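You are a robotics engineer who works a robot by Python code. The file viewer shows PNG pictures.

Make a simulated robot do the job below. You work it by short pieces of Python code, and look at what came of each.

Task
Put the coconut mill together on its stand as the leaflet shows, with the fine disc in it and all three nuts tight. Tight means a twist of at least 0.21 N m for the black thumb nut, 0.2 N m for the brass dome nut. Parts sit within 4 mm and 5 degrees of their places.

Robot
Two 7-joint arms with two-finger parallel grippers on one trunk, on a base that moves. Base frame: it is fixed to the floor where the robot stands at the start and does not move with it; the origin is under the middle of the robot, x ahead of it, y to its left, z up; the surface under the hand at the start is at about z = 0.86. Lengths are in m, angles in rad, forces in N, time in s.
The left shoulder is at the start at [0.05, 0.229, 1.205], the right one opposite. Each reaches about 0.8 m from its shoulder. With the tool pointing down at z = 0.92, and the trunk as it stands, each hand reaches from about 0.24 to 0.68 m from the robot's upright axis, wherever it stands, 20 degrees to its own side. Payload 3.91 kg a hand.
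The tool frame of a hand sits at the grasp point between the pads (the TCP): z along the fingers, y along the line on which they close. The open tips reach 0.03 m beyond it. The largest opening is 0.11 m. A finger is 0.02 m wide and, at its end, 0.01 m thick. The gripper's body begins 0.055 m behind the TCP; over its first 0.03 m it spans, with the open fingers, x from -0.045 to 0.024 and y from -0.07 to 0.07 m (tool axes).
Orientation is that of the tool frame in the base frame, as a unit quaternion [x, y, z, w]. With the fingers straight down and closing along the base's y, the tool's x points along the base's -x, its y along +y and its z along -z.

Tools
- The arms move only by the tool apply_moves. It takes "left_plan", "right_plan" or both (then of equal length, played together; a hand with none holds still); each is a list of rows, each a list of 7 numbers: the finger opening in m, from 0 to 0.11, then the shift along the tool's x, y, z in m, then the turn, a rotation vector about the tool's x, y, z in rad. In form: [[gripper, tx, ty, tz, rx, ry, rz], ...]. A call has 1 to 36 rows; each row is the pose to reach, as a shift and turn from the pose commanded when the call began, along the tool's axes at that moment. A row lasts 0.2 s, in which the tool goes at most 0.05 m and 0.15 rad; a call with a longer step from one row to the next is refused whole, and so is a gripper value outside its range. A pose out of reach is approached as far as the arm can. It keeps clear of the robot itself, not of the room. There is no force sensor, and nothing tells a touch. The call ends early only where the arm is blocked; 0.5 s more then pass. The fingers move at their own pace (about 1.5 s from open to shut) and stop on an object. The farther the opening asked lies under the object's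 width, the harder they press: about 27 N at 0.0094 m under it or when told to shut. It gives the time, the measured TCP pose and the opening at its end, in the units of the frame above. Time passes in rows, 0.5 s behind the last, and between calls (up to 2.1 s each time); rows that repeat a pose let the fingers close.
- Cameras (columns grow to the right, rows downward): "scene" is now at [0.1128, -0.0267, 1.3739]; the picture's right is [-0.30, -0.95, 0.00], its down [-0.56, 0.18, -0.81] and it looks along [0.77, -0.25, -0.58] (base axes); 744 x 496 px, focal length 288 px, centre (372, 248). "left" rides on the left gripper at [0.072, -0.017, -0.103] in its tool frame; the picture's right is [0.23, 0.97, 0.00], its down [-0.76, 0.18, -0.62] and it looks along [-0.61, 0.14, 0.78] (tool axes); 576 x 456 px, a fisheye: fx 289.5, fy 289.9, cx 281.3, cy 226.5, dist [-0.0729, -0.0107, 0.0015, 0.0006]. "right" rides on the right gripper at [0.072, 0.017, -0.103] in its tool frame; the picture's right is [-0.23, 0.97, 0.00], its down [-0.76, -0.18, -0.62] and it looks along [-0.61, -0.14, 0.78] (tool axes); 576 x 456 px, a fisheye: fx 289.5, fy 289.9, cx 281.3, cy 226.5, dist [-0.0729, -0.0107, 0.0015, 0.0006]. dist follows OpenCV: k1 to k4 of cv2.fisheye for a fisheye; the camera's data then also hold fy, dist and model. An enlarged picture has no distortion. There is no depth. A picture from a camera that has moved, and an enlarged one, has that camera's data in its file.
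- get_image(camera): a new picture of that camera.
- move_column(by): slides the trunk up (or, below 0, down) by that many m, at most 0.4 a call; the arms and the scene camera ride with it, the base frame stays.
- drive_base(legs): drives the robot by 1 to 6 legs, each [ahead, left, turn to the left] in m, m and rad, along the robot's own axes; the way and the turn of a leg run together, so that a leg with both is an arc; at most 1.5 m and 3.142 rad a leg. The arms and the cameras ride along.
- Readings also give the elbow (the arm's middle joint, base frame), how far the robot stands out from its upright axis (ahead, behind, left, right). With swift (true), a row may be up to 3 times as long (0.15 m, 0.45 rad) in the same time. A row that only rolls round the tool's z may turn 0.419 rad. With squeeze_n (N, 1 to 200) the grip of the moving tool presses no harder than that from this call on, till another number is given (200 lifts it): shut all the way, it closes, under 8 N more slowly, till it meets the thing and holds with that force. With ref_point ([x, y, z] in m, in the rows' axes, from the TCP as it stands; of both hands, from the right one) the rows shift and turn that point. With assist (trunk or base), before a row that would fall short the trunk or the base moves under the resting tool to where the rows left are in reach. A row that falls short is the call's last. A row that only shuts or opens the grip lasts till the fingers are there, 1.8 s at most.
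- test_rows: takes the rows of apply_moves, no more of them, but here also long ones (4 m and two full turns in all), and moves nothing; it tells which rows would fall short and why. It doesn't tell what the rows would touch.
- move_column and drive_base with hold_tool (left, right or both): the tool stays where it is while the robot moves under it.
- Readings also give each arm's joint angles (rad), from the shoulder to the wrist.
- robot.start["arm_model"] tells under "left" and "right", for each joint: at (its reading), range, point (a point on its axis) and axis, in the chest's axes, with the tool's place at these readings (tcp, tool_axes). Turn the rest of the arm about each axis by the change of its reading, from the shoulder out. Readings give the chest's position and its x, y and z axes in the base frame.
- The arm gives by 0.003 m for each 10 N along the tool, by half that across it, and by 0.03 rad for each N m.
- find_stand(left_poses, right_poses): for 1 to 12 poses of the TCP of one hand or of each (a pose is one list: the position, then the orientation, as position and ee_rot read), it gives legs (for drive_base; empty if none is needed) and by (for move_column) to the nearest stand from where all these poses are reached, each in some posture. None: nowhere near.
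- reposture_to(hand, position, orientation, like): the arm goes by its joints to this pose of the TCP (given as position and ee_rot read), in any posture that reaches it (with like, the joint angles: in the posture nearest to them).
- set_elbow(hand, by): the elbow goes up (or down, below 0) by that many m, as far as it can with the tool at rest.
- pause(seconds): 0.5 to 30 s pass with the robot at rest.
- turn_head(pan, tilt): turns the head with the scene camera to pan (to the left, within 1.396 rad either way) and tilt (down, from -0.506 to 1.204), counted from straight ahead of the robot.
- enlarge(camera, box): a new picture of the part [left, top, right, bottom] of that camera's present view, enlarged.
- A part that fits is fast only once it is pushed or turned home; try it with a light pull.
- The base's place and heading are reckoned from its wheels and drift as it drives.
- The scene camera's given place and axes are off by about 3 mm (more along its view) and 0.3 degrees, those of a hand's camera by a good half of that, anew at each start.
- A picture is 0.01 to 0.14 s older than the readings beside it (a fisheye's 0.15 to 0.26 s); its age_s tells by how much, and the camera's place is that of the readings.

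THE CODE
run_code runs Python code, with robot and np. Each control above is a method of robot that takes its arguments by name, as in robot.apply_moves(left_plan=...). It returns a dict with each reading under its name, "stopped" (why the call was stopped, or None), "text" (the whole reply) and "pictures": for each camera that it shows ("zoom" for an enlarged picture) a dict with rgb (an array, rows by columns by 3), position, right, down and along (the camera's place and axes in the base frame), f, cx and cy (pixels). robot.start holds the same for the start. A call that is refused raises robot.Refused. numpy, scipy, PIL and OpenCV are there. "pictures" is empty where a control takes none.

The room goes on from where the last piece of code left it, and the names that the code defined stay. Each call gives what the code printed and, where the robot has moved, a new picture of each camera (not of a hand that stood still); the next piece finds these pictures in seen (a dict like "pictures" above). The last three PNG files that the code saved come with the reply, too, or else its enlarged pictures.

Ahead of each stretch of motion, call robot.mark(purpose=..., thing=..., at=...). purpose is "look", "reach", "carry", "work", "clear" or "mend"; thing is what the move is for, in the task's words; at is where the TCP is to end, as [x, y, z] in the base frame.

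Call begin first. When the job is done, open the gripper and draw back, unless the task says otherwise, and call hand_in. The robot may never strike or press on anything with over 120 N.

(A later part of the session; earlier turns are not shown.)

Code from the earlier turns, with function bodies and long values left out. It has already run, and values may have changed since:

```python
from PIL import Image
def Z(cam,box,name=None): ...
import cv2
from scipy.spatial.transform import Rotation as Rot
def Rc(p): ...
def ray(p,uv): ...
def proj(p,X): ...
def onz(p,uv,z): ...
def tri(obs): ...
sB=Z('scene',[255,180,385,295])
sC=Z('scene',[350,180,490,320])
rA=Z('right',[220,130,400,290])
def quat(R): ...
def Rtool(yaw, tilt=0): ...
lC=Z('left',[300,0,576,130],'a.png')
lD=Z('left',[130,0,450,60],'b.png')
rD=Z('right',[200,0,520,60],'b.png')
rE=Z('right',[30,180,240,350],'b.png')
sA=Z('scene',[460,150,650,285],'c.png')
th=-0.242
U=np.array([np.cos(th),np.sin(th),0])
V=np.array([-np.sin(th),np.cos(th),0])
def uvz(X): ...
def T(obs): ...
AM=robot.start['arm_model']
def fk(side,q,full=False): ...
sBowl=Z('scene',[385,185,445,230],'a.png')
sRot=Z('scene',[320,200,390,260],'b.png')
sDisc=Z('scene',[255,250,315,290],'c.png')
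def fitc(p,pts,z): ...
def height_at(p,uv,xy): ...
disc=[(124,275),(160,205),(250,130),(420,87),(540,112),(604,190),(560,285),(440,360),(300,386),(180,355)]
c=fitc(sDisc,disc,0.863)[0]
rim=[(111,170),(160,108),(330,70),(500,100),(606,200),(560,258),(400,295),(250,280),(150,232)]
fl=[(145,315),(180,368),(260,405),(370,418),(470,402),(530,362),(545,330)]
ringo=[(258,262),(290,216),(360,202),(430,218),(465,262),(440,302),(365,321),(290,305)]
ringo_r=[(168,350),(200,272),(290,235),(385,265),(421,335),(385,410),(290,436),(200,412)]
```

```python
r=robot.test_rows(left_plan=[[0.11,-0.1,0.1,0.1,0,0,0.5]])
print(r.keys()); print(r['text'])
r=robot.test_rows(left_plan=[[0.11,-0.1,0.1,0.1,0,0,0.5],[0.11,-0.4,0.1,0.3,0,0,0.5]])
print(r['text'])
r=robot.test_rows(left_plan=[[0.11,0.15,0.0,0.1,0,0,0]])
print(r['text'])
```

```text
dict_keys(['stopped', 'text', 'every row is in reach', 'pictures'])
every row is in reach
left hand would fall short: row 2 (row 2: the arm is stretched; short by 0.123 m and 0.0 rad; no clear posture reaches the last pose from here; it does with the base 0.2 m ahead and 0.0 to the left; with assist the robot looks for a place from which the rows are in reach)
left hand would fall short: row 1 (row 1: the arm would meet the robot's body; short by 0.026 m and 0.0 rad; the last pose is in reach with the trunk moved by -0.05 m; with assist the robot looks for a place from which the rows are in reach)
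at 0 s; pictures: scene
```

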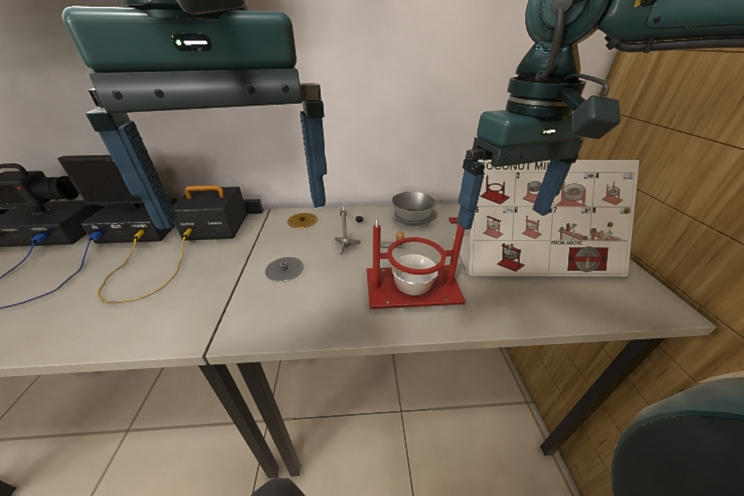

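```python
print('dome',uvz(onz(sRot,(275,120),0.86)),'nut',uvz(onz(sRot,(409,171),0.86)), 'nut top',uvz(onz(sRot,(409,146),0.872)))
LIM={s:np.array(AM[s]['range']) for s in AM}
def fkJ(side,q):
    m=AM[side]; R=np.eye(3); t=np.zeros(3); pts=[];ax=[]
    for i in range(7):
        a=np.array(m['axis'][i]);a=a/np.linalg.norm(a);p=np.array(m['point'][i])
        pts.append(R@p+t);ax.append(R@a)
        d=q[i]-m['at'][i]; K=np.array([[0,-a[2],a[1]],[a[2],0,-a[0]],[-a[1],a[0],0]])
        Ri=np.eye(3)+np.sin(d)*K+(1-np.cos(d))*K@K
        t=t+R@(p-Ri@p); R=R@Ri
    P=R@np.array(m['tcp'])+t; M=R@np.array(m['tool_axes']).T
    pts=np.array(pts);ax=np.array(ax)
    J=np.vstack([np.cross(ax,P-pts).T,ax.T])
    return P,M,pts,J
def ik(side,P,M,q0,it=80):
    q=np.array(q0,float);L=LIM[side]
    for k in range(it):
        p,m,pts,J=fkJ(side,q)
        e=np.r_[P-p,0.3*Rot.from_matrix(M@m.T).as_rotvec()]
        if np.linalg.norm(e)<2e-4: break
        Jw=J.copy();Jw[3:]*=0.3
        for _ in range(2):
            dq=Jw.T@np.linalg.solve(Jw@Jw.T+1e-4*np.eye(6),e)
            bad=((q>=L[:,1]-0.0201)&(dq>0))|((q<=L[:,0]+0.0201)&(dq<0))
            if not bad.any():break
            Jw[:,bad]=0
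        n=np.abs(dq).max(); dq*=min(1,0.3/max(n,1e-9))
        q=np.clip(q+dq,L[:,0]+0.02,L[:,1]-0.02)
    return q,np.linalg.norm(e),pts
def Rdir(z,y):
    z=np.array(z,float);z/=np.linalg.norm(z);y=np.array(y,float);y=y-z*(y@z);y/=np.linalg.norm(y)
    return np.array([np.cross(y,z),y,z]).T
def Rz(a): return Rot.from_euler('z',a).as_matrix()
def stand_frame(theta,vs,margin=0.035,dz=0):
    u0=0.475-(0.02*np.cos(theta)+0.125*np.sin(theta)+0.085+margin)
    v0=vs-(-0.05*np.sin(theta)+0.229*np.cos(theta))
    return np.array([u0,v0,1.2046+dz]),Rz(-theta)
rng=np.random.default_rng(0)
def sols(side,P,M,C,RC,n=25):
    out=[]
    for k in range(n):
        q0=rng.uniform(LIM[side][:,0],LIM[side][:,1]) if k else AM[side]['at']
        q,e,pts=ik(side,RC.T@(np.array(P)-C),RC.T@M,q0)
        if e<1e-3: out.append((q,pts@RC.T+C))
    return out
def rimpose(c,z,az,flip=1):
    d=np.array([np.cos(az),np.sin(az),0]);a=np.radians(23)
    return np.array([c[0],c[1],z])+0.0755*d,Rdir(-d*np.sin(a)+np.array([0,0,-np.cos(a)]),flip*d)
C,RC=stand_frame(np.radians(40),0.11); print(C,C+RC@[0.05,0.229,0])
for name,(P,M) in dict(bowl=rimpose((1.003,-0.202),0.925,np.radians(135)),bowlpl=rimpose((0.637,-0.138),1.032,np.radians(45)),bowlpl2=rimpose((0.637,-0.138),1.032,np.radians(200)),
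    lstud=([0.637,-0.045,1.085],Rtool(0)),cen=([0.637,-0.138,1.12],Rtool(0)),dome=([1.03,0.044,0.892],Rtool(0,0.15))).items():
    S=sols('left',P,M,C,RC); print(name,len(S))
    for q,pts in sorted(S,key=lambda s:-s[1][3][2])[::max(1,len(S)//4)]: print('   ',q.round(2),pts[3].round(3))
```

```text
dome [1.0412 0.0429 0.86  ] nut [ 0.9931 -0.0145  0.86  ] nut top [ 0.9934 -0.0148  0.872 ]
[ 0.2593 -0.0333  1.2046] [0.4448 0.11   1.2046]
bowl 14
    [ 1.89 -0.1   2.54  1.31  1.35  0.65 -2.8 ] [ 0.662 -0.096  1.287]
    [ 1.87  0.73 -2.48  1.31  1.87 -0.6   1.93] [0.751 0.112 1.259]
    [ 1.63 -0.32  2.02  1.31 -1.33 -1.    0.35] [ 0.623 -0.145  1.213]
    [ 0.79  0.67 -0.53  1.31  0.8  -1.41  1.71] [0.708 0.131 1.041]
    [ 0.69  0.34 -0.01  1.31 -2.77  1.61 -1.72] [0.665 0.061 0.991]
bowlpl 6
    [-0.51  2.32  0.21  2.13  2.48 -0.75  0.27] [0.682 0.204 1.382]
    [ 2.35  1.16 -2.47  2.13 -1.06  1.04 -2.56] [0.706 0.255 1.289]
    [ 2.2   1.22 -2.29  2.13  2.02 -1.11  0.63] [0.709 0.261 1.266]
    [ 1.52  1.29 -1.5   2.13  1.87 -1.32  0.72] [0.713 0.267 1.2  ]
    [ 1.29  1.28 -1.25  2.13  1.83 -1.38  0.74] [0.712 0.266 1.181]
    [ 1.04  1.24 -0.95  2.13 -1.36  1.47 -2.38] [0.711 0.262 1.155]
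bowlpl2 4
    [ 2.57 -0.07 -2.37  2.23  2.08 -0.87 -2.06] [ 0.559 -0.033  1.456]
    [ 2.02  0.31 -1.95  2.23 -1.47  1.52  1.3 ] [ 0.704 -0.009  1.329]
    [ 1.73  0.38 -1.7   2.23 -1.59  1.81  1.31] [ 0.73  -0.005  1.25 ]
    [ 1.57  0.38 -1.56  2.23 -1.67  1.97  1.3 ] [ 0.734 -0.005  1.203]
lstud 10
    [-0.2   2.55  0.27  2.41  2.29 -0.88  1.51] [0.608 0.194 1.455]
    [ 2.71  0.95 -2.55  2.41 -1.12  1.22 -1.38] [0.674 0.237 1.371]
    [ 2.7   0.96 -2.52  2.41 -1.13  1.23 -1.37] [0.677 0.239 1.366]
    [ 1.93  1.18 -1.66  2.41  1.84 -1.63  1.92] [0.722 0.242 1.251]
    [ 1.26  1.1  -0.93  2.41 -1.39  1.92 -1.15] [0.733 0.219 1.169]
cen 12
    [-0.54  2.55  0.75  2.13  2.26 -1.14  1.72] [0.663 0.139 1.424]
    [ 2.22  0.79 -1.94  2.13  2.01 -1.45  1.92] [0.722 0.149 1.339]
    [ 1.92  0.84 -1.59  2.13 -1.25  1.65 -1.14] [0.744 0.141 1.28 ]
    [ 1.46  0.76 -1.07  2.13 -1.4   1.97 -1.06] [0.755 0.111 1.189]
dome 12
    [1.71 0.36 2.54 0.83 0.69 0.86 2.98] [0.741 0.019 1.227]
    [ 1.62  0.91 -2.27  0.83 -1.15  0.99 -2.61] [0.752 0.159 1.202]
    [ 1.42  0.17  1.8   0.83 -1.54 -1.18 -0.33] [ 0.719 -0.027  1.154]
    [ 1.07  0.93 -1.04  0.83  1.2  -1.33  0.55] [0.735 0.178 1.118]
at 0 s; pictures: none, as the robot has not moved
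```

```python
print('cabinet',onz(lC,(197,157),0),onz(lC,(310,295),0))
C,RC=stand_frame(np.radians(40),0.11)
xy=(C[0]*U+C[1]*V)[:2]-np.array([0.0016,0.0009]); hd=th-np.radians(40)+0.002
Vm=np.array([[np.sin(hd),-(1-np.cos(hd))],[1-np.cos(hd),np.sin(hd)]])/hd
leg=np.linalg.solve(Vm,xy); print(xy,hd,leg)
end=Rz(hd)@np.array([0.3521,0.0122,1.2845])+np.r_[xy,0]
robot.mark(purpose='reach',thing='bowl',at=end.tolist())
r=robot.drive_base(legs=[[float(leg[0]),float(leg[1]),float(hd)]]); print(r['text'])
r=robot.turn_head(pan=0.55,tilt=0.72); print(r['text'])
ST=r
```

```text
cabinet [-0.3242  0.4833  0.    ] [-0.1809  1.0496  0.    ]
[ 0.2422 -0.0954] -0.9381317007977318 [0.2689 0.0253]
time_s: 2.9
left_position: [0.4684, -0.3677, 1.2838]
left_ee_rot: [0.445, 0.895, 0.0, 0.0]
left_gripper_width: 0.11
left_joint angles: [2.154, 0.267, -1.389, 1.576, 2.162, -1.868, 1.452]
left_elbow: [0.6616, -0.1597, 1.3745]
right_position: [0.2411, -0.5738, 1.2087]
right_ee_rot: [0.446, 0.895, -0.001, -0.001]
right_gripper_width: 0.1101
right_joint angles: [-0.312, 2.269, 0.606, 1.899, -0.887, 1.527, -2.506]
right_elbow: [-0.039, -0.473, 1.3955]
trunk travel left (down, up): [-0.425, 0.078]
robot x, y, heading: [0.248, -0.0956, -0.919]
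stands out: [0.428, 0.295, 0.353, 0.534]
chest position: [0.2466, -0.0934, 1.2054]
chest axes: [[0.6027, -0.7979, 0.0004], [0.7979, 0.6027, -0.0001], [-0.0001, 0.0004, 1.0]]
head pan, tilt: [-0.311, 0.625]
time_s: 4.4
left_position: [0.4685, -0.3677, 1.2826]
left_ee_rot: [0.445, 0.895, 0.0, 0.0]
left_gripper_width: 0.11
left_joint angles: [2.154, 0.267, -1.389, 1.576, 2.162, -1.868, 1.452]
left_elbow: [0.6615, -0.1623, 1.3721]
right_position: [0.2412, -0.5743, 1.2085]
right_ee_rot: [0.446, 0.895, -0.001, -0.001]
right_gripper_width: 0.1101
right_joint angles: [-0.312, 2.269, 0.606, 1.899, -0.887, 1.527, -2.506]
right_elbow: [-0.039, -0.473, 1.3955]
trunk travel left (down, up): [-0.425, 0.078]
robot x, y, heading: [0.2482, -0.0958, -0.921]
stands out: [0.428, 0.295, 0.353, 0.534]
chest position: [0.2468, -0.0947, 1.2049]
chest axes: [[0.6024, -0.7982, 0.0], [0.7982, 0.6024, 0.0], [0.0, 0.0, 1.0]]
head pan, tilt: [0.55, 0.721]
at 4 s; pictures: scene, right, left
```

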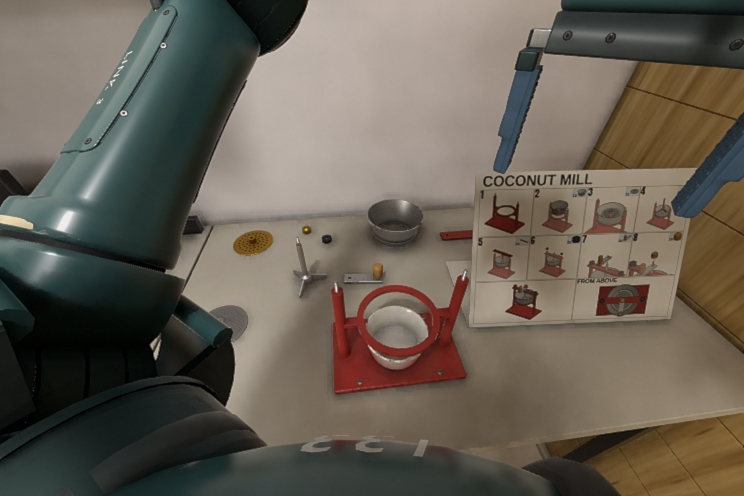

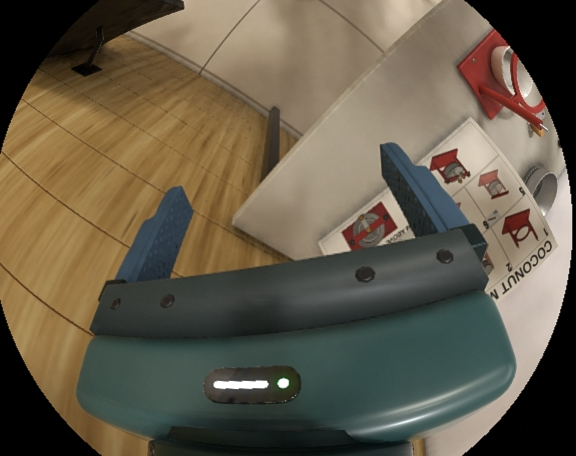

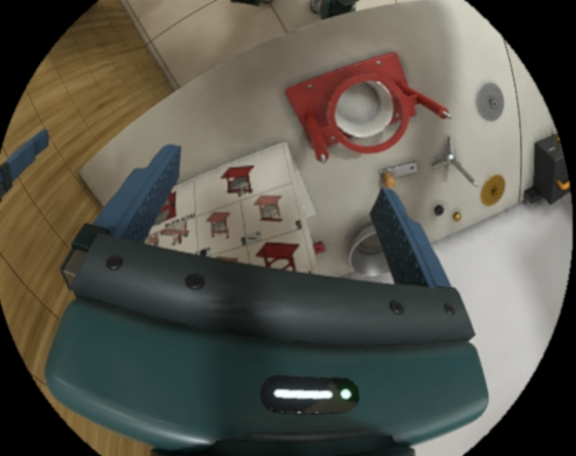

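```python
Z('scene',[530,185,635,240],'a.png')
Z('scene',[470,185,590,285],'b.png')
s1St=Z('scene',[320,260,480,400],'c.png')
print({k:v for k,v in s1St.items() if k!='rgb'})
```

```text
{'position': array([ 0.3428, -0.1486,  1.3657]), 'right': array([-0.365, -0.931,  0.   ]), 'down': array([-0.6139,  0.2407, -0.7518]), 'along': array([ 0.7   , -0.2744, -0.6594]), 'f': 1021.1, 'cx': 272.8, 'cy': -42.5, 'age_s': 0.036}
at 4 s; pictures: a.png, b.png, c.png
```

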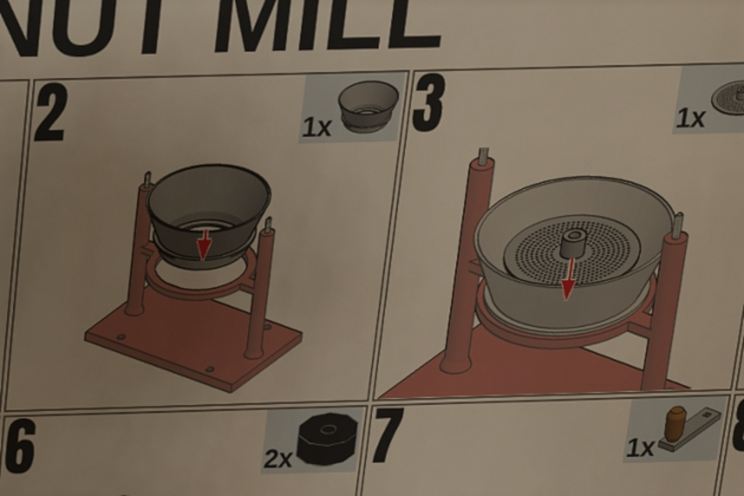

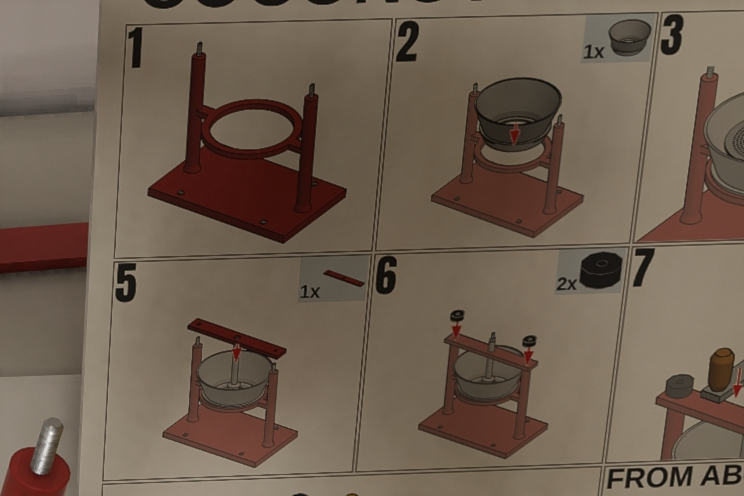

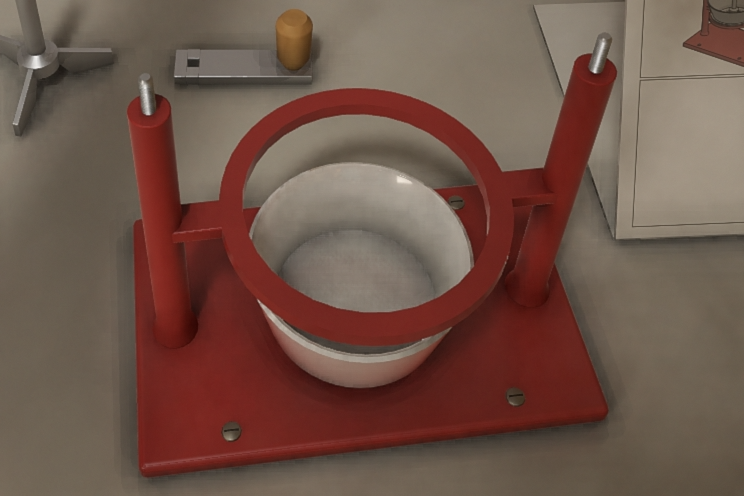

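```python
_Z=Z
def Z(cam,box,name=None):
    r=robot.enlarge(camera=cam,box=[int(round(b)) for b in box]); p=r['pictures']['zoom']; p['cam']=cam
    if name: Image.fromarray(p['rgb']).save(name)
    return p
for p_ in (sA,sB,sC,sBowl,sRot,sDisc,s1St): p_['cam']='scene'
for p_ in (rA,rE): p_['cam']='right'
l1St=Z('left',[285,45,455,170],'a.png')
r1St=Z('right',[450,25,560,150],'b.png')
l1P=Z('left',[370,130,510,240],'c.png')
```

```text
at 4 s; pictures: a.png, b.png, c.png
```

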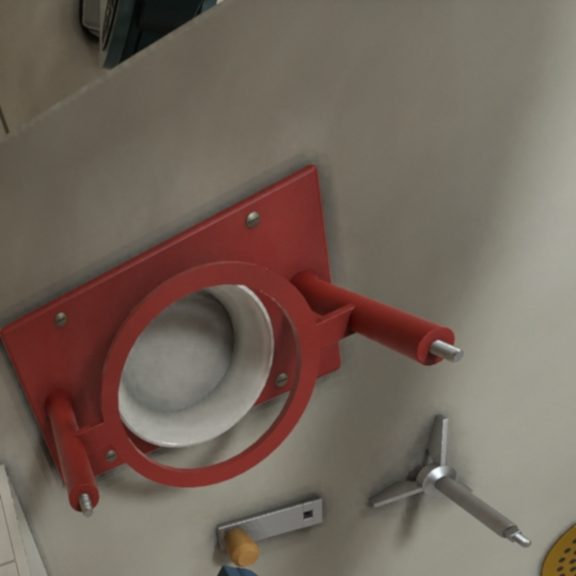

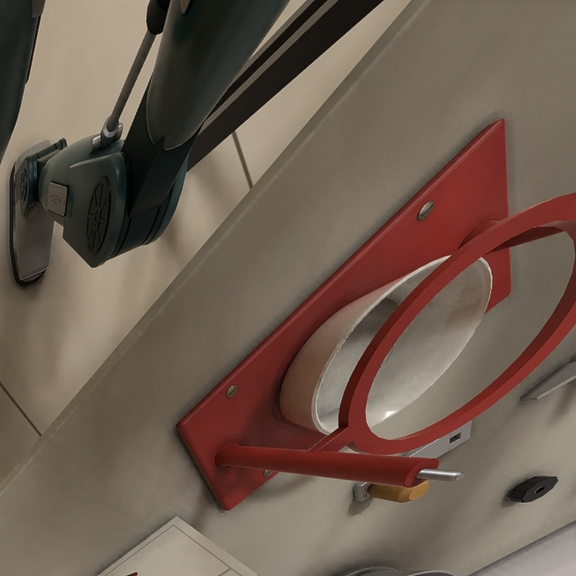

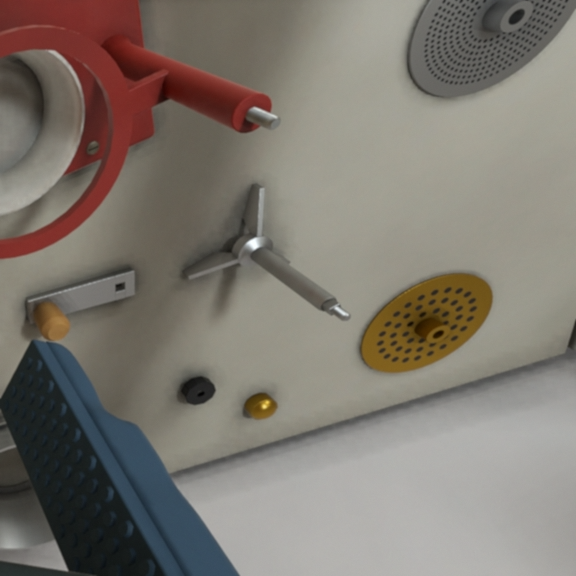

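```python
s1P=Z('scene',[280,190,430,305],'a.png')
print('nut r',uvz(onz(r1St,(540,487),0.872)))
obs={'scFL':[(s1St,(232,431)),(l1St,(253,218)),(r1St,(426,210))],
'scFR':[(s1St,(515,396)),(l1St,(61,319)),(r1St,(232,392))],
'scBR':[(s1St,(457,202)),(l1St,(111,455))],
'studL':[(s1St,(145,78)),(l1St,(458,355)),(l1P,(275,122))],
'studR':[(s1St,(604,37)),(l1St,(87,512)),(r1St,(461,476))],
'postL':[(s1St,(149,110)),(l1St,(437,346))],
'postR':[(s1St,(595,69)),(l1St,(84,498)),(r1St,(420,472))],
'sq':[(s1St,(193,62)),(l1St,(308,514)),(r1St,(454,437))],
'knob':[(s1St,(294,17)),(l1St,(248,553))]}
for k,o in obs.items(): print(k,T(o)[1:])
```

```text
nut r [ 0.9737 -0.0176  0.872 ]
scFL (array([ 0.5844, -0.0705,  0.8738]), [2.3, 2.56, 1.55])
scFR (array([ 0.5844, -0.2096,  0.8727]), [1.88, 2.72, 1.42])
scBR (array([ 0.6887, -0.2078,  0.8897]), [0.19, 0.19])
studL (array([ 0.6369, -0.0486,  1.0711]), [1.0, 0.48, 0.53])
studR (array([ 0.6399, -0.2339,  1.0647]), [1.63, 2.26, 1.22])
postL (array([ 0.6372, -0.0483,  1.0527]), [0.36, 0.36])
postR (array([ 0.6404, -0.2341,  1.0442]), [2.33, 2.4, 1.58])
sq (array([ 0.828 , -0.0693,  0.8687]), [4.01, 3.06, 2.51])
knob (array([ 0.7982, -0.1333,  0.934 ]), [2.29, 2.29])
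at 4 s; pictures: a.png
```

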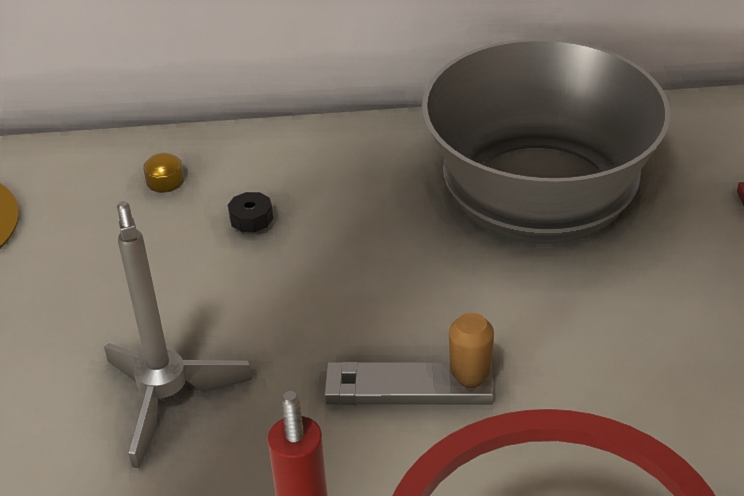

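```python
s1B=Z('scene',[360,192,432,252],'a.png')
l1L=Z('left',[150,135,325,285],'b.png')
r1L=Z('right',[400,110,565,290],'c.png')
s1L=Z('scene',[462,160,700,335])
```

```text
at 4 s; pictures: a.png, b.png, c.png
```

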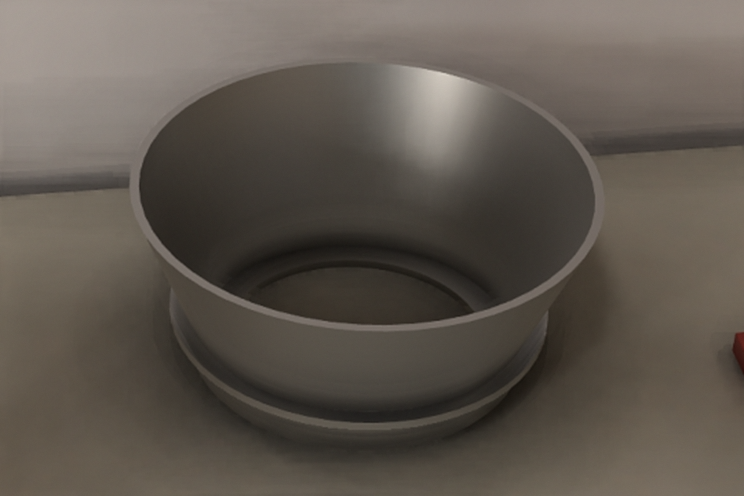

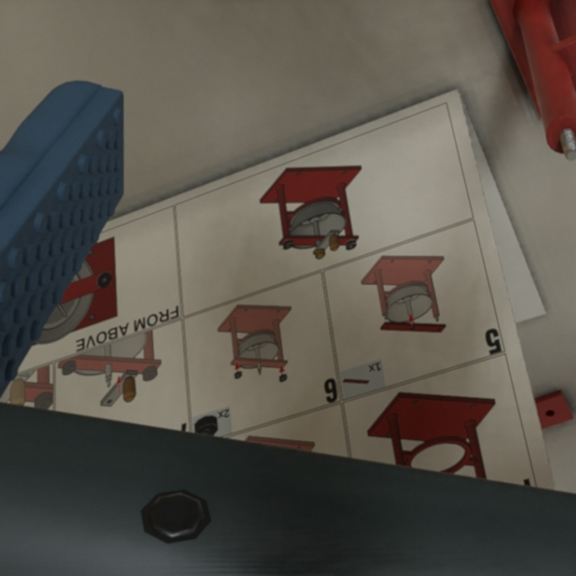

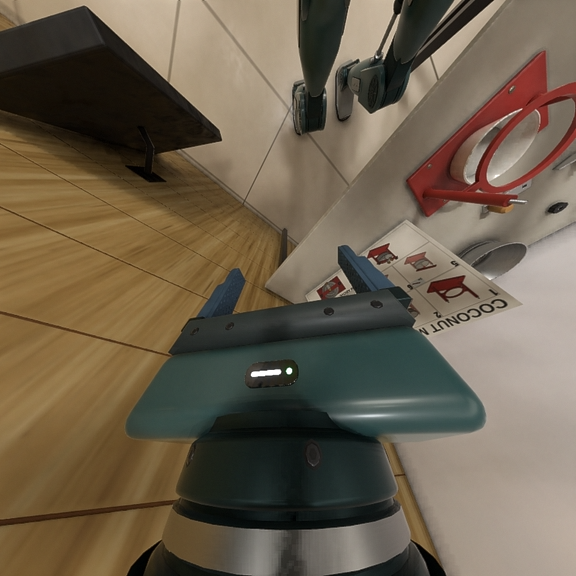

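```python
from scipy.ndimage import map_coordinates, gaussian_filter
from PIL import ImageDraw
PAR={};PRI={}
def setp(n,v,s=None,mu=None):
    PAR[n]=np.atleast_1d(np.array(v,float))
    if s is not None: PRI[n]=(PAR[n].copy() if mu is None else np.atleast_1d(np.array(mu,float)),np.ones(len(PAR[n]))*s)
setp('cam_scene',np.zeros(6),np.array([.003,.003,.005,.005,.005,.005]))
for c in('left','right'): setp('cam_'+c,np.zeros(6),np.array([.0018,.0018,.003,.003,.003,.003]))
setp('base0',np.zeros(3),np.array([.01,.01,.02]))
def shot(p):
    k='shot_%s_%s'%(p['cam'],','.join('%.4f'%x for x in np.r_[p['position'],p['along'],p['right']]))
    if k not in PAR: setp(k,np.zeros(6),np.array([.0004]*3+[.0012]*3))
    return k
def cor(p,P=None,useshot=True):
    P=P or PAR
    if '_R' not in p: p['_R']=Rc(p); p['_k']=shot(p)
    d=P['cam_'+p['cam']]+(P[p['_k']] if useshot else 0); R=p['_R']
    o=p['position']+R@d[:3]; R=R@cv2.Rodrigues(d[3:])[0]
    b=p.get('base')
    if b:
        b=P[b]; c,s=np.cos(b[2]),np.sin(b[2]); B=np.array([[c,-s,0],[s,c,0],[0,0,1]]); o=B@o+np.r_[b[:2],0]; R=B@R
    return o,R
def cp(p):
    o,R=cor(p); q={k:v for k,v in p.items() if not k.startswith('_')}; q.update(position=o,right=R[:,0],down=R[:,1],along=R[:,2]); return q
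def pj(p,o,R,X):
    c=(X-o)@R; return np.stack([p['cx']+p['f']*c[...,0]/c[...,2],p['cy']+p['f']*c[...,1]/c[...,2]],-1)
PT={}  # name -> function(P) -> xyz
CIR={} # name -> function(P) -> (centre, radius[, normal])
OBS=[]
def addpt(name,p,uv,sig=1.5):
    cor(p); OBS.append(('p',name,p,np.array(uv,float),sig))
def freept(name,X):
    setp('pt_'+name,X); PT[name]=lambda P,n='pt_'+name:P[n]
def basis(n):
    n=n/np.linalg.norm(n); a=np.array([1.,0,0]); a=a-n*(a@n); a/=np.linalg.norm(a); return a,np.cross(n,a),n
def cres(p,o,R,uv,cir):
    c,r=cir[0],cir[1]; e1,e2,n=basis(cir[2]) if len(cir)>2 else np.eye(3)
    d=np.c_[(uv[:,0]-p['cx'])/p['f'],(uv[:,1]-p['cy'])/p['f'],np.ones(len(uv))]@R.T
    Q=o+d*(((c-o)@n)/(d@n))[:,None]-c; ph=np.arctan2(Q@e2,Q@e1)
    for it in range(2):
        f=lambda ph:pj(p,o,R,c+r*(np.outer(np.cos(ph),e1)+np.outer(np.sin(ph),e2)))
        A=f(ph);t=(f(ph+1e-3)-A)/1e-3;tn=np.linalg.norm(t,axis=1);t=t/tn[:,None];w=uv-A
        if it==0: ph=ph+np.clip((w*t).sum(1)/tn,-.3,.3)
    return t[:,0]*w[:,1]-t[:,1]*w[:,0]
def ores(ob,P,cache):
    kind,name,p,uv,sig=ob
    if id(p) not in cache: cache[id(p)]=cor(p,P)
    o,R=cache[id(p)]
    if kind=='p': return (pj(p,o,R,PT[name](P))-uv)/sig
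    if kind=='c': return cres(p,o,R,uv,CIR[name](P))/sig
    if kind=='l':
        a,b=pj(p,o,R,np.array(LIN[name](P,o))); t=(b-a)/np.linalg.norm(b-a); w=uv-a
        return (t[0]*w[:,1]-t[1]*w[:,0])/sig
LIN={}
class Rec(dict):
    def __getitem__(s,k): s.used.add(k); return dict.__getitem__(s,k)
def solve(obs=None,fixed=(),only=None,verbose=True,iters=8):
    obs=OBS if obs is None else obs
    dep=[]
    for ob in obs:
        R_=Rec(PAR);R_.used=set();ores(ob,R_,{});dep.append(R_.used)
    names=[n for n in PAR if any(n in d for d in dep) and n not in fixed and (only is None or only(n))]
    off={};k=0
    for n in names: off[n]=k;k+=len(PAR[n])
    for it in range(iters):
        H=np.zeros((k,k));g=np.zeros(k);cost=0
        for ob,d in zip(obs,dep):
            r0=ores(ob,PAR,{});idx=[];J=[]
            for n in d:
                if n not in off: continue
                for j in range(len(PAR[n])):
                    PAR[n][j]+=1e-6;J.append((ores(ob,PAR,{})-r0)/1e-6);PAR[n][j]-=1e-6;idx.append(off[n]+j)
            if not idx: continue
            J=np.array(J).T;w=1/np.sqrt(1+(r0/(2.0 if it>1 else 10))**2)**(2 if it>3 else 1)
            H[np.ix_(idx,idx)]+=J.T@(J*w[:,None]);g[idx]+=J.T@(w*r0);cost+=(w*r0**2).sum()
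        for n in names:
            if n in PRI:
                mu,s=PRI[n];i=np.arange(off[n],off[n]+len(s));H[i,i]+=1/s**2;g[i]+=(PAR[n]-mu)/s**2
        H+=np.eye(k)*1e-2
        dx=-np.linalg.solve(H,g)
        for n in names: PAR[n]+=dx[off[n]:off[n]+len(PAR[n])]
        if it>3 and np.abs(dx).max()<1e-5: break
    Cv=np.sqrt(np.diag(np.linalg.inv(H)))
    global SD
    SD={n:Cv[off[n]:off[n]+len(PAR[n])] for n in names}
    if verbose:
        print('cost',round(cost,1))
        for n in names:
            if not n.startswith(('shot','pt_')): print(n,PAR[n].round(4),'+-',(SD[n]*1000).round(1))
def report(obs=None,thr=0):
    for ob in (OBS if obs is None else obs):
        r=ores(ob,PAR,{})*ob[4]
        if np.sqrt((r**2).mean())>=thr: print(ob[0],ob[1],ob[2]['cam'],round(ob[2]['f']),'n',len(r),'rms px %.2f'%np.sqrt((r**2).mean()),'mean %.2f'%r.mean() if ob[0]!='p' else r.round(1))
def cpts(cir,a0=0,a1=2*np.pi,n=90):
    c,r=cir[0],cir[1]; e1,e2,_=basis(cir[2]) if len(cir)>2 else np.eye(3); ph=np.linspace(a0,a1,n)
    return c+r*(np.outer(np.cos(ph),e1)+np.outer(np.sin(ph),e2))
def overlay(p,curves=(),pts=(),name='a.png',marks=(),scale=1):
    q=cp(p); im=Image.fromarray(p['rgb']).resize((p['rgb'].shape[1]*scale,p['rgb'].shape[0]*scale),Image.LANCZOS); d=ImageDraw.Draw(im)
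    S=lambda uv:(np.asarray(uv)+0.5)*scale-0.5
    for c in curves:
        X=cpts(CIR[c](PAR)) if isinstance(c,str) else c
        for u in S(proj(q,X)): d.point(tuple(u),fill=(0,255,0)); d.point((u[0]+1,u[1]),fill=(0,255,0))
    for X in pts:
        u=S(proj(q,PT[X](PAR) if isinstance(X,str) else X)); d.line([u[0]-5,u[1],u[0]+5,u[1]],fill=(0,255,255)); d.line([u[0],u[1]-5,u[0],u[1]+5],fill=(0,255,255))
    for u in marks:
        u=S(u); d.ellipse([u[0]-1,u[1]-1,u[0]+1,u[1]+1],fill=(255,255,0))
    im.save(name)
def snap(p,uv,nrm,w=4,thr=3,sig=1.0):
    if '_g' not in p: p['_g']=[gaussian_filter(p['rgb'][...,c].astype(float),sig) for c in range(3)]
    s=np.arange(-w-1,w+1.01,0.5);out=[];H,W=p['rgb'].shape[:2]
    for u,n in zip(uv,nrm):
        if not(w+2<u[0]<W-w-3 and w+2<u[1]<H-w-3): continue
        t=np.array([-n[1],n[0]]);pr=0
        for k in(-1.5,0,1.5):
            L=u+k*t+np.outer(s,n); pr=pr+np.array([map_coordinates(g,[L[:,1],L[:,0]],order=1) for g in p['_g']])/3
        g=np.linalg.norm(pr[:,2:]-pr[:,:-2],axis=0);ss=s[1:-1];i=np.argmax(g)
        if i==0 or i==len(g)-1 or g[i]<thr: continue
        de=0.5*(g[i-1]-g[i+1])/(g[i-1]-2*g[i]+g[i+1]); out.append(u+n*(ss[i]+de*0.5))
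    return np.array(out)
def cedges(p,name,a0=0,a1=360,n=48,w=4,thr=3):
    q=cp(p);c=CIR[name](PAR);a0,a1=np.radians([a0,a1])
    A=proj(q,cpts(c,a0,a1,n));B=proj(q,cpts(c,a0+1e-3,a1+1e-3,n));t=B-A;t/=np.linalg.norm(t,axis=1)[:,None]
    return snap(p,A,np.c_[-t[:,1],t[:,0]],w,thr)
def addcir(name,p,uv,sig=1.5):
    cor(p); OBS.append(('c',name,p,np.array(uv,float),sig))
for p_ in (sA,sB,sC,sBowl,sRot,sDisc,rA,rE): p_['base']='base0'
# stand model
setp('stand',[0.585,-0.29,-0.235]); setp('stdim',[0.093,0.069,0.055,0.873,1.046,1.066,0.98,0.0655,0.056])
def SP(P,a,b,z):
    s=P['stand'];c,n=np.cos(s[2]),np.sin(s[2]);return np.array([s[0]+c*a-n*b,s[1]+n*a+c*b,z])
for n,(a,b) in dict(scFL=(-1,1),scFR=(-1,-1),scBL=(1,1),scBR=(1,-1)).items(): PT[n]=lambda P,a=a,b=b:SP(P,a*P['stdim'][2],b*P['stdim'][1],P['stdim'][3])
for n,b in dict(L=1,R=-1).items():
    PT['post'+n]=lambda P,b=b:SP(P,0,b*P['stdim'][0],P['stdim'][4]); PT['stud'+n]=lambda P,b=b:SP(P,0,b*P['stdim'][0],P['stdim'][5])
CIR['ringo']=lambda P:(SP(P,0,0,P['stdim'][6]),P['stdim'][7]); CIR['ringi']=lambda P:(SP(P,0,0,P['stdim'][6]),P['stdim'][8])
for k in('scFL','scFR','scBR','studL','studR','postL','postR'):
    for p_,uv in obs[k]: addpt(k,p_,uv,1.2 if k[:2]=='sc' else 2.5)
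addpt('scBL',l1St,(281,380));addpt('scBL',l1P,(93,148))
for k,a,b in [('scFL',(259,430),(406,172)),('scFR',(466,420),(166,170)),('scBL',(242,318),None)]:
    addpt(k,sC,a,1.2)
    if b:addpt(k,rA,b,1.2)
addpt('studL',sRot,(553,156),3);addpt('postL',sRot,(553,220),3);addpt('postR',rA,(108,450),2.5)
freept('sq',tri(obs['sq'])[0])
for p_,uv in obs['sq']+[(l1P,(120,286)),(s1P,(348,377))]: addpt('sq',p_,uv)
freept('nut1',onz(s1P,(250,205),0.872))
for p_,uv in [(s1P,(250,205)),(sRot,(409,146)),(l1P,(200,393)),(r1St,(540,489))]: addpt('nut1',p_,uv)
freept('fine',[0.769,0.016,0.878])
for p_,uv in [(sDisc,(354,176)),(l1P,(516,17))]: addpt('fine',p_,uv)
freept('rtip',tri([(s1P,(124,205)),(l1P,(347,316))])[0])
for p_,uv in [(s1P,(124,205)),(l1P,(347,316)),(sRot,(273,50)),(l1St,(527,543))]: addpt('rtip',p_,uv,2)
addcir('ringo',s1St,[(220,200),(250,129),(300,98),(360,88),(430,101),(490,147),(512,230),(480,284)],2)
addcir('ringi',s1St,[(243,200),(255,245),(300,293),(370,312),(440,292),(480,243),(489,200)],2)
addcir('ringo',l1St,[(125,465),(190,487),(250,470),(300,418),(319,360),(255,266),(200,267)],2.5)
solve(); report()
overlay(s1St,['ringo','ringi'],['scFL','scFR','scBR','studL','studR','postL','postR'],'a.png',scale=2)
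overlay(l1St,['ringo','ringi'],['scFL','scFR','scBR','studL','studR','postL','postR'],'b.png',scale=2)
overlay(r1St,['ringo','ringi'],['scFL','scFR','scBR','studL','studR','postL','postR'],'c.png',scale=2)
```

```text
cost 19.8
cam_scene [-0.0008  0.0006  0.0021 -0.0067 -0.0021 -0.0026] +- [1.9 1.7 2.2 2.5 2.8 2.5]
cam_left [-0.001   0.0005  0.0003 -0.0013 -0.0004  0.001 ] +- [1.4 1.4 2.1 2.2 2.2 2.3]
cam_right [ 0.0002 -0.0002 -0.001  -0.0003  0.0003 -0.0005] +- [1.5 1.5 2.2 2.2 2.4 2.2]
base0 [ 0.0005  0.003  -0.0096] +- [2.  2.3 3.2]
stand [ 0.589  -0.2892 -0.249 ] +- [2.5 1.4 3.4]
stdim [0.0936 0.0697 0.0569 0.8715 1.0431 1.0627 0.9678 0.0671 0.0567] +- [0.8 0.6 0.5 4.6 3.3 3.1 3.9 0.7 0.6]
p scFL scene 1021 n 2 rms px 0.38 [-0.4 -0.3]
p scFL left 626 n 2 rms px 0.58 [-0.3  0.8]
p scFL right 316 n 2 rms px 0.35 [-0.2  0.4]
p scFR scene 1021 n 2 rms px 0.30 [ 0.4 -0. ]
p scFR left 626 n 2 rms px 0.65 [-0.8 -0.5]
p scFR right 316 n 2 rms px 0.83 [ 0.2 -1.2]
p scBR scene 1021 n 2 rms px 0.62 [-0.7 -0.6]
p scBR left 626 n 2 rms px 0.40 [-0.4  0.4]
p studL scene 1021 n 2 rms px 0.09 [-0.1 -0. ]
p studL left 626 n 2 rms px 0.28 [-0.1  0.4]
p studL left 647 n 2 rms px 0.34 [-0.1  0.5]
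p studR scene 1021 n 2 rms px 0.68 [ 0.8 -0.5]
p studR left 626 n 2 rms px 0.57 [0.8 0. ]
p studR right 316 n 2 rms px 1.53 [-2.  -0.8]
p postL scene 1021 n 2 rms px 0.32 [-0.1  0.4]
p postL left 626 n 2 rms px 1.40 [-1.9 -0.4]
p postR scene 1021 n 2 rms px 0.22 [-0.3 -0.1]
p postR left 626 n 2 rms px 0.75 [-0.3 -1. ]
p postR right 316 n 2 rms px 0.85 [ 1.2 -0.2]
p scBL left 626 n 2 rms px 0.64 [ 0.6 -0.6]
p scBL left 647 n 2 rms px 0.53 [-0.1 -0.7]
p scFL scene 1021 n 2 rms px 0.09 [-0.1  0. ]
p scFL right 832 n 2 rms px 0.12 [0.2 0. ]
p scFR scene 1021 n 2 rms px 0.15 [-0.  -0.2]
p scFR right 832 n 2 rms px 0.25 [ 0.1 -0.3]
p scBL scene 1021 n 2 rms px 0.18 [-0.1  0.2]
p studL scene 2382 n 2 rms px 0.57 [-0.  -0.8]
p postL scene 2382 n 2 rms px 0.77 [-0.9  0.7]
p postR right 832 n 2 rms px 1.69 [-0.8  2.3]
p sq scene 1021 n 2 rms px 0.21 [-0.   0.3]
p sq left 626 n 2 rms px 0.22 [-0.   0.3]
p sq right 316 n 2 rms px 0.58 [0.6 0.6]
p sq left 647 n 2 rms px 0.45 [0.1 0.6]
p sq scene 1243 n 2 rms px 0.55 [0.1 0.8]
p nut1 scene 1243 n 2 rms px 0.18 [ 0.3 -0.1]
p nut1 scene 2382 n 2 rms px 0.05 [-0.   0.1]
p nut1 left 647 n 2 rms px 0.28 [0.3 0.2]
p nut1 right 316 n 2 rms px 0.21 [-0.1 -0.3]
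p fine scene 3574 n 2 rms px 0.11 [0.1 0.1]
p fine left 647 n 2 rms px 0.29 [0.3 0.2]
p rtip scene 1243 n 2 rms px 0.66 [-0.9  0.3]
p rtip left 647 n 2 rms px 0.34 [-0.2  0.4]
p rtip scene 2382 n 2 rms px 0.52 [0.7 0.2]
p rtip left 626 n 2 rms px 0.37 [0.5 0.2]
c ringo scene 1021 n 8 rms px 2.84 mean -0.73
c ringi scene 1021 n 7 rms px 1.97 mean -0.10
c ringo left 626 n 7 rms px 1.40 mean 0.65
at 4 s; pictures: a.png, b.png, c.png
```

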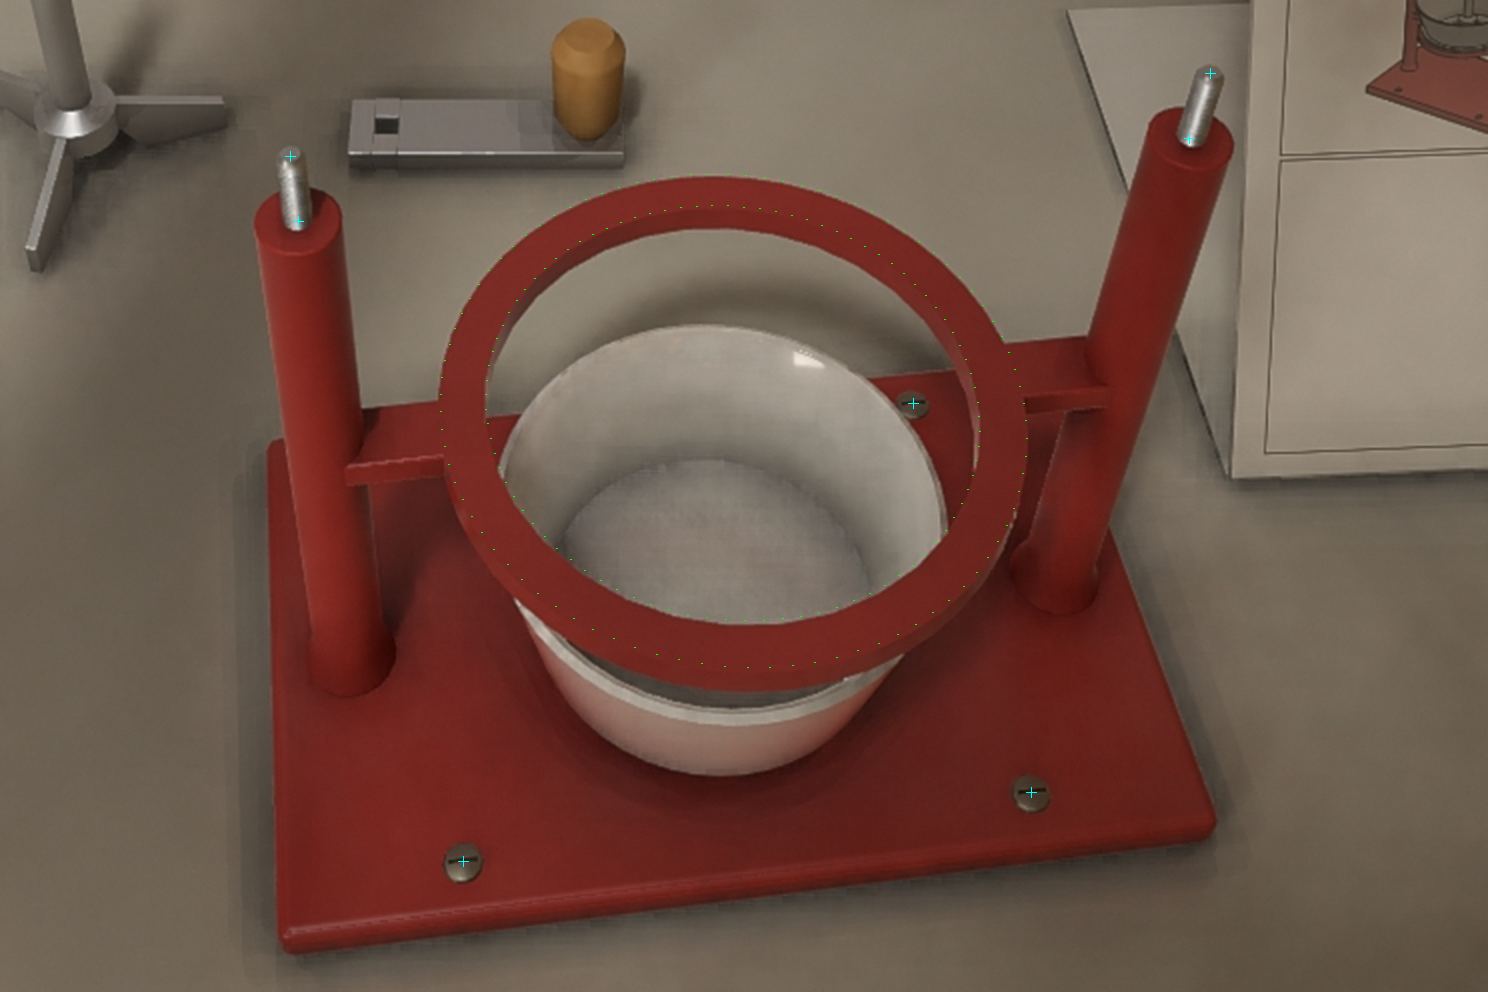

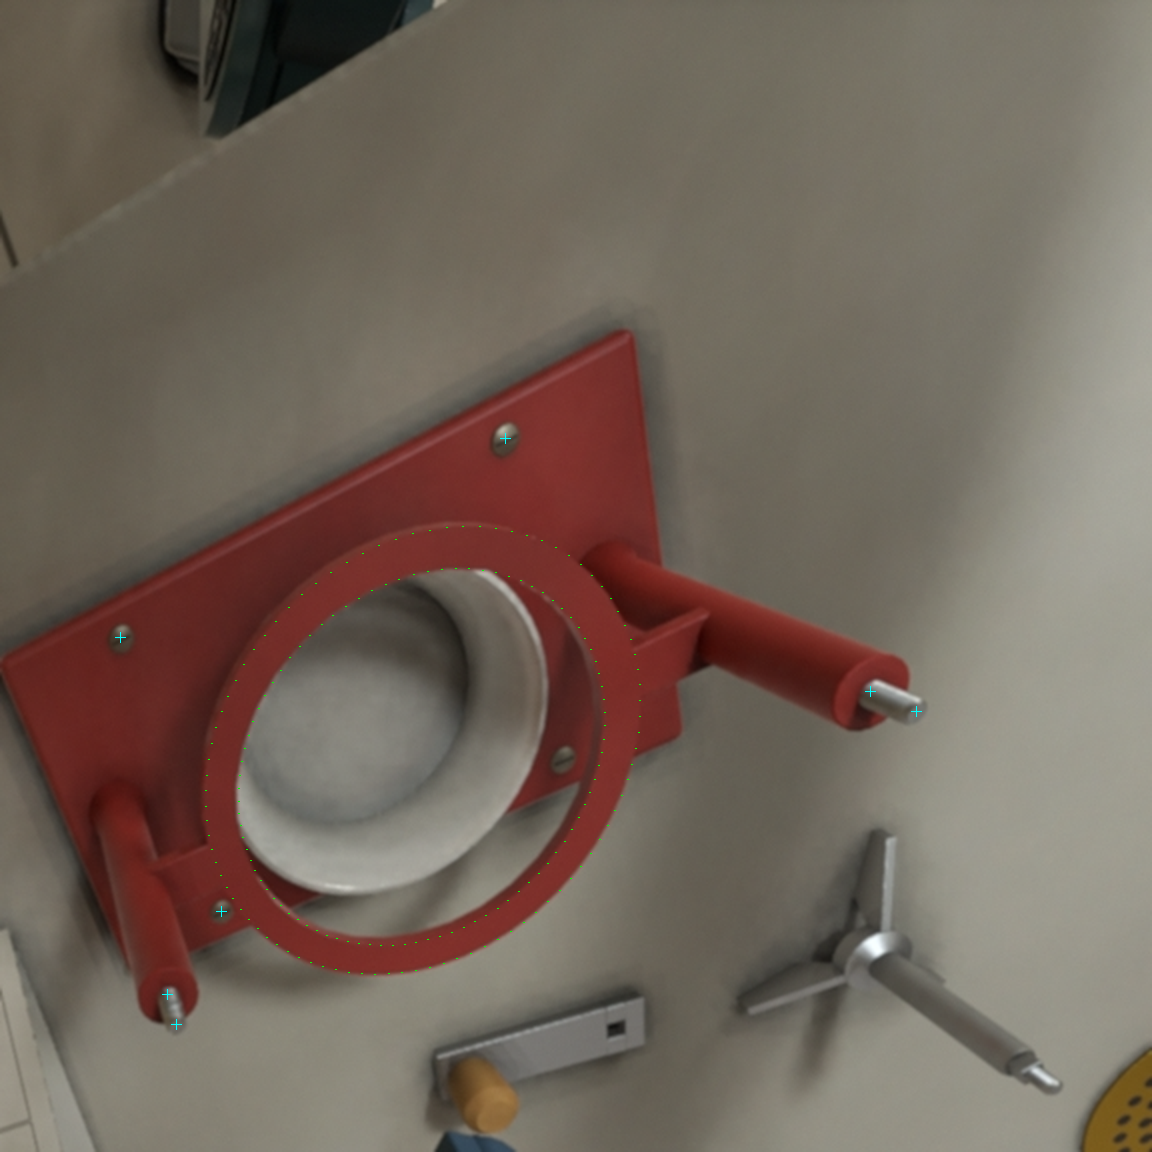

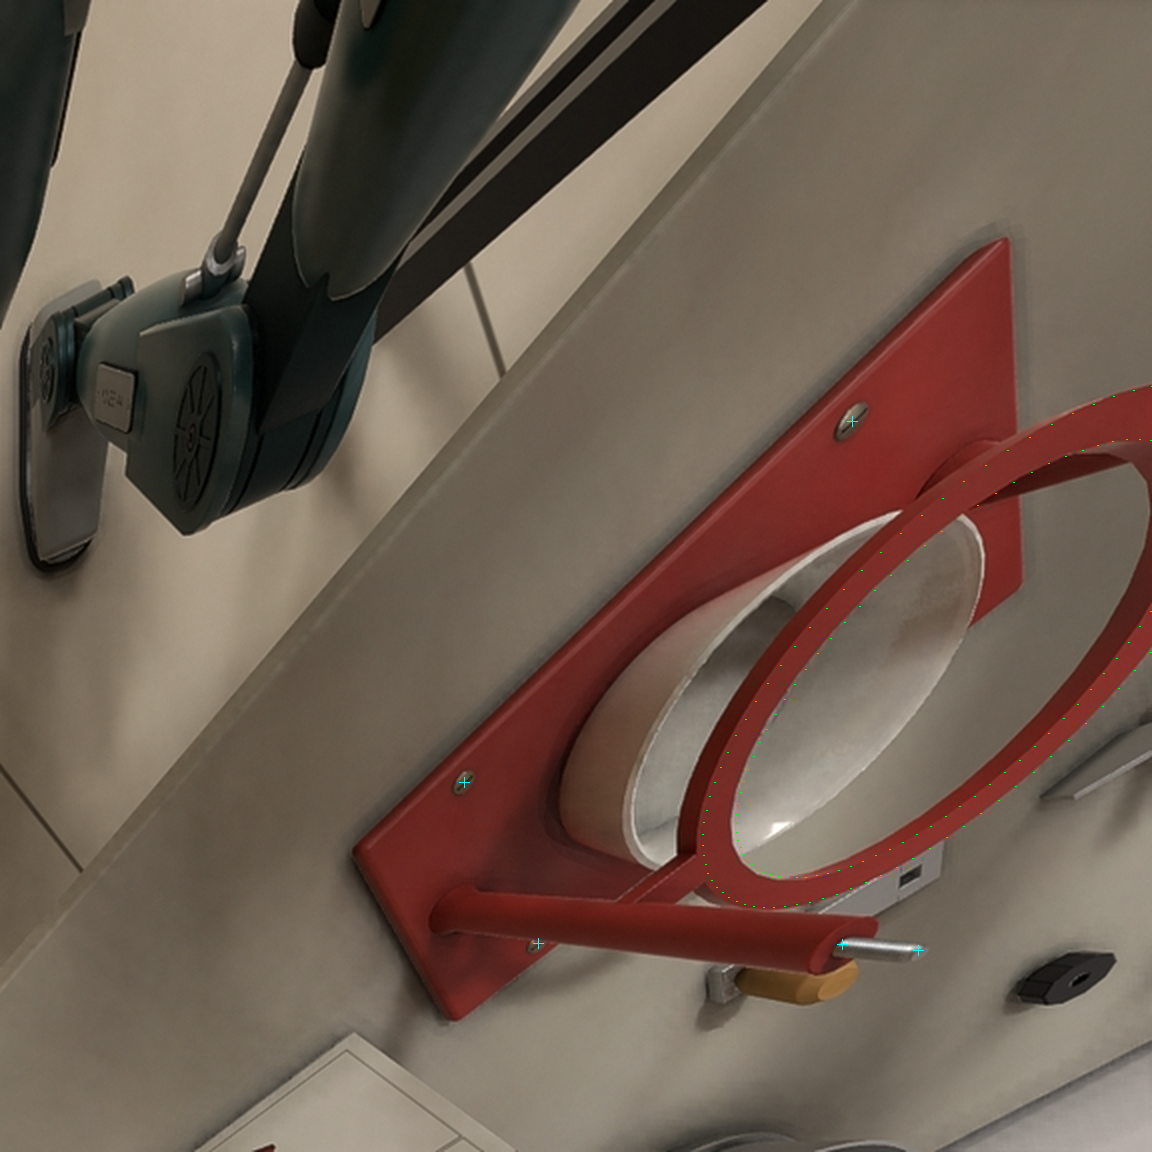

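```python
OBS[:]=[o for o in OBS if o[0]!='c']
for p_,spec in [(s1St,[('ringo',-70,75),('ringi',100,235)]),(l1St,[('ringo',-65,70),('ringi',130,260)]),(r1St,[('ringi',170,280)])]:
    for n,a0,a1 in spec: addcir(n,p_,cedges(p_,n,a0,a1,20,w=3),1.5)
setp('bowl',[0.925,-0.4365,0.925]); setp('bdim',[0.0768,0.074,0.0635,0.049,0.055,0.065])
CIR['rimo']=lambda P:(P['bowl']+0,P['bdim'][0]); CIR['rimi']=lambda P:(P['bowl']+0,P['bdim'][1])
CIR['fl']=lambda P:(P['bowl']-[0,0,P['bdim'][3]],P['bdim'][2]); CIR['skirt']=lambda P:(P['bowl']-[0,0,P['bdim'][5]],P['bdim'][4])
addcir('rimi',s1B,[(139,188),(165,128),(240,80),(350,63),(450,76),(540,118),(595,198),(560,268),(470,313),(380,325),(290,316),(200,275),(155,232)],2)
addcir('rimo',s1B,[(130,188),(605,200),(380,331),(285,321),(480,316)],2)
addcir('rimi',sBowl,[(120,170),(150,122),(230,85),(330,74),(430,82),(520,113),(596,195),(555,255),(400,291),(260,277),(160,232)],2)
addcir('fl',s1B,[(169,305),(190,355),(260,408),(370,428),(470,410),(535,357),(548,318)],2)
addcir('fl',sBowl,[(145,312),(180,368),(260,405),(370,418),(470,402),(530,362),(545,330)],2)
addcir('skirt',sBowl,[(200,410),(280,441),(360,450),(440,440),(495,412)],3)
addcir('skirt',s1B,[(300,443),(370,451),(440,442)],3)
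solve(); report(thr=1.2)
print({k:uvz(PAR[k]) for k in PAR if k.startswith('pt_')},uvz(PAR['bowl']))
b=PAR['bowl']
overlay(s1B,['rimo','rimi','fl','skirt',cpts((b-[0,0,0.047],0.057))],[],'a.png',scale=2)
overlay(sBowl,['rimo','rimi','fl','skirt',cpts((b-[0,0,0.047],0.057))],[],'b.png',scale=2)
```

```text
cost 29.4
cam_scene [-0.0007  0.0005  0.0022 -0.0067 -0.0022 -0.0024] +- [1.8 1.6 2.1 2.  2.7 2.3]
cam_left [-0.001   0.0006  0.0002 -0.0015 -0.0005  0.0011] +- [1.3 1.4 2.1 2.1 2.2 2.3]
cam_right [ 0.0001 -0.0004 -0.001  -0.0008  0.0004 -0.0007] +- [1.5 1.4 2.2 2.1 2.3 2.2]
base0 [ 0.0007  0.0033 -0.0104] +- [1.9 1.8 2.1]
stand [ 0.5892 -0.2894 -0.2493] +- [2.4 1.4 3.3]
stdim [0.0936 0.0698 0.057  0.8712 1.0429 1.0626 0.9657 0.068  0.0566] +- [0.8 0.6 0.5 4.4 3.2 3.  3.6 0.6 0.5]
bowl [ 0.9095 -0.4339  0.9233] +- [5.8 2.6 4.8]
bdim [0.0756 0.0725 0.0628 0.0487 0.0569 0.0637] +- [0.8 0.7 0.7 0.6 2.3 2. ]
p studR right 316 n 2 rms px 1.65 [-2.3 -0.2]
p postL left 626 n 2 rms px 1.56 [-2.2 -0.1]
p postR right 832 n 2 rms px 1.83 [-0.7  2.5]
c rimo scene 2382 n 5 rms px 1.39 mean -0.21
c fl scene 3177 n 7 rms px 1.33 mean -0.24
{'pt_sq': array([ 0.8297, -0.0679,  0.8655]), 'pt_nut1': array([ 0.9739, -0.018 ,  0.8738]), 'pt_fine': array([0.7363, 0.1968, 0.8762]), 'pt_rtip': array([0.8313, 0.0299, 0.9955])} [ 0.987  -0.2033  0.9233]
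at 4 s; pictures: a.png, b.png
```

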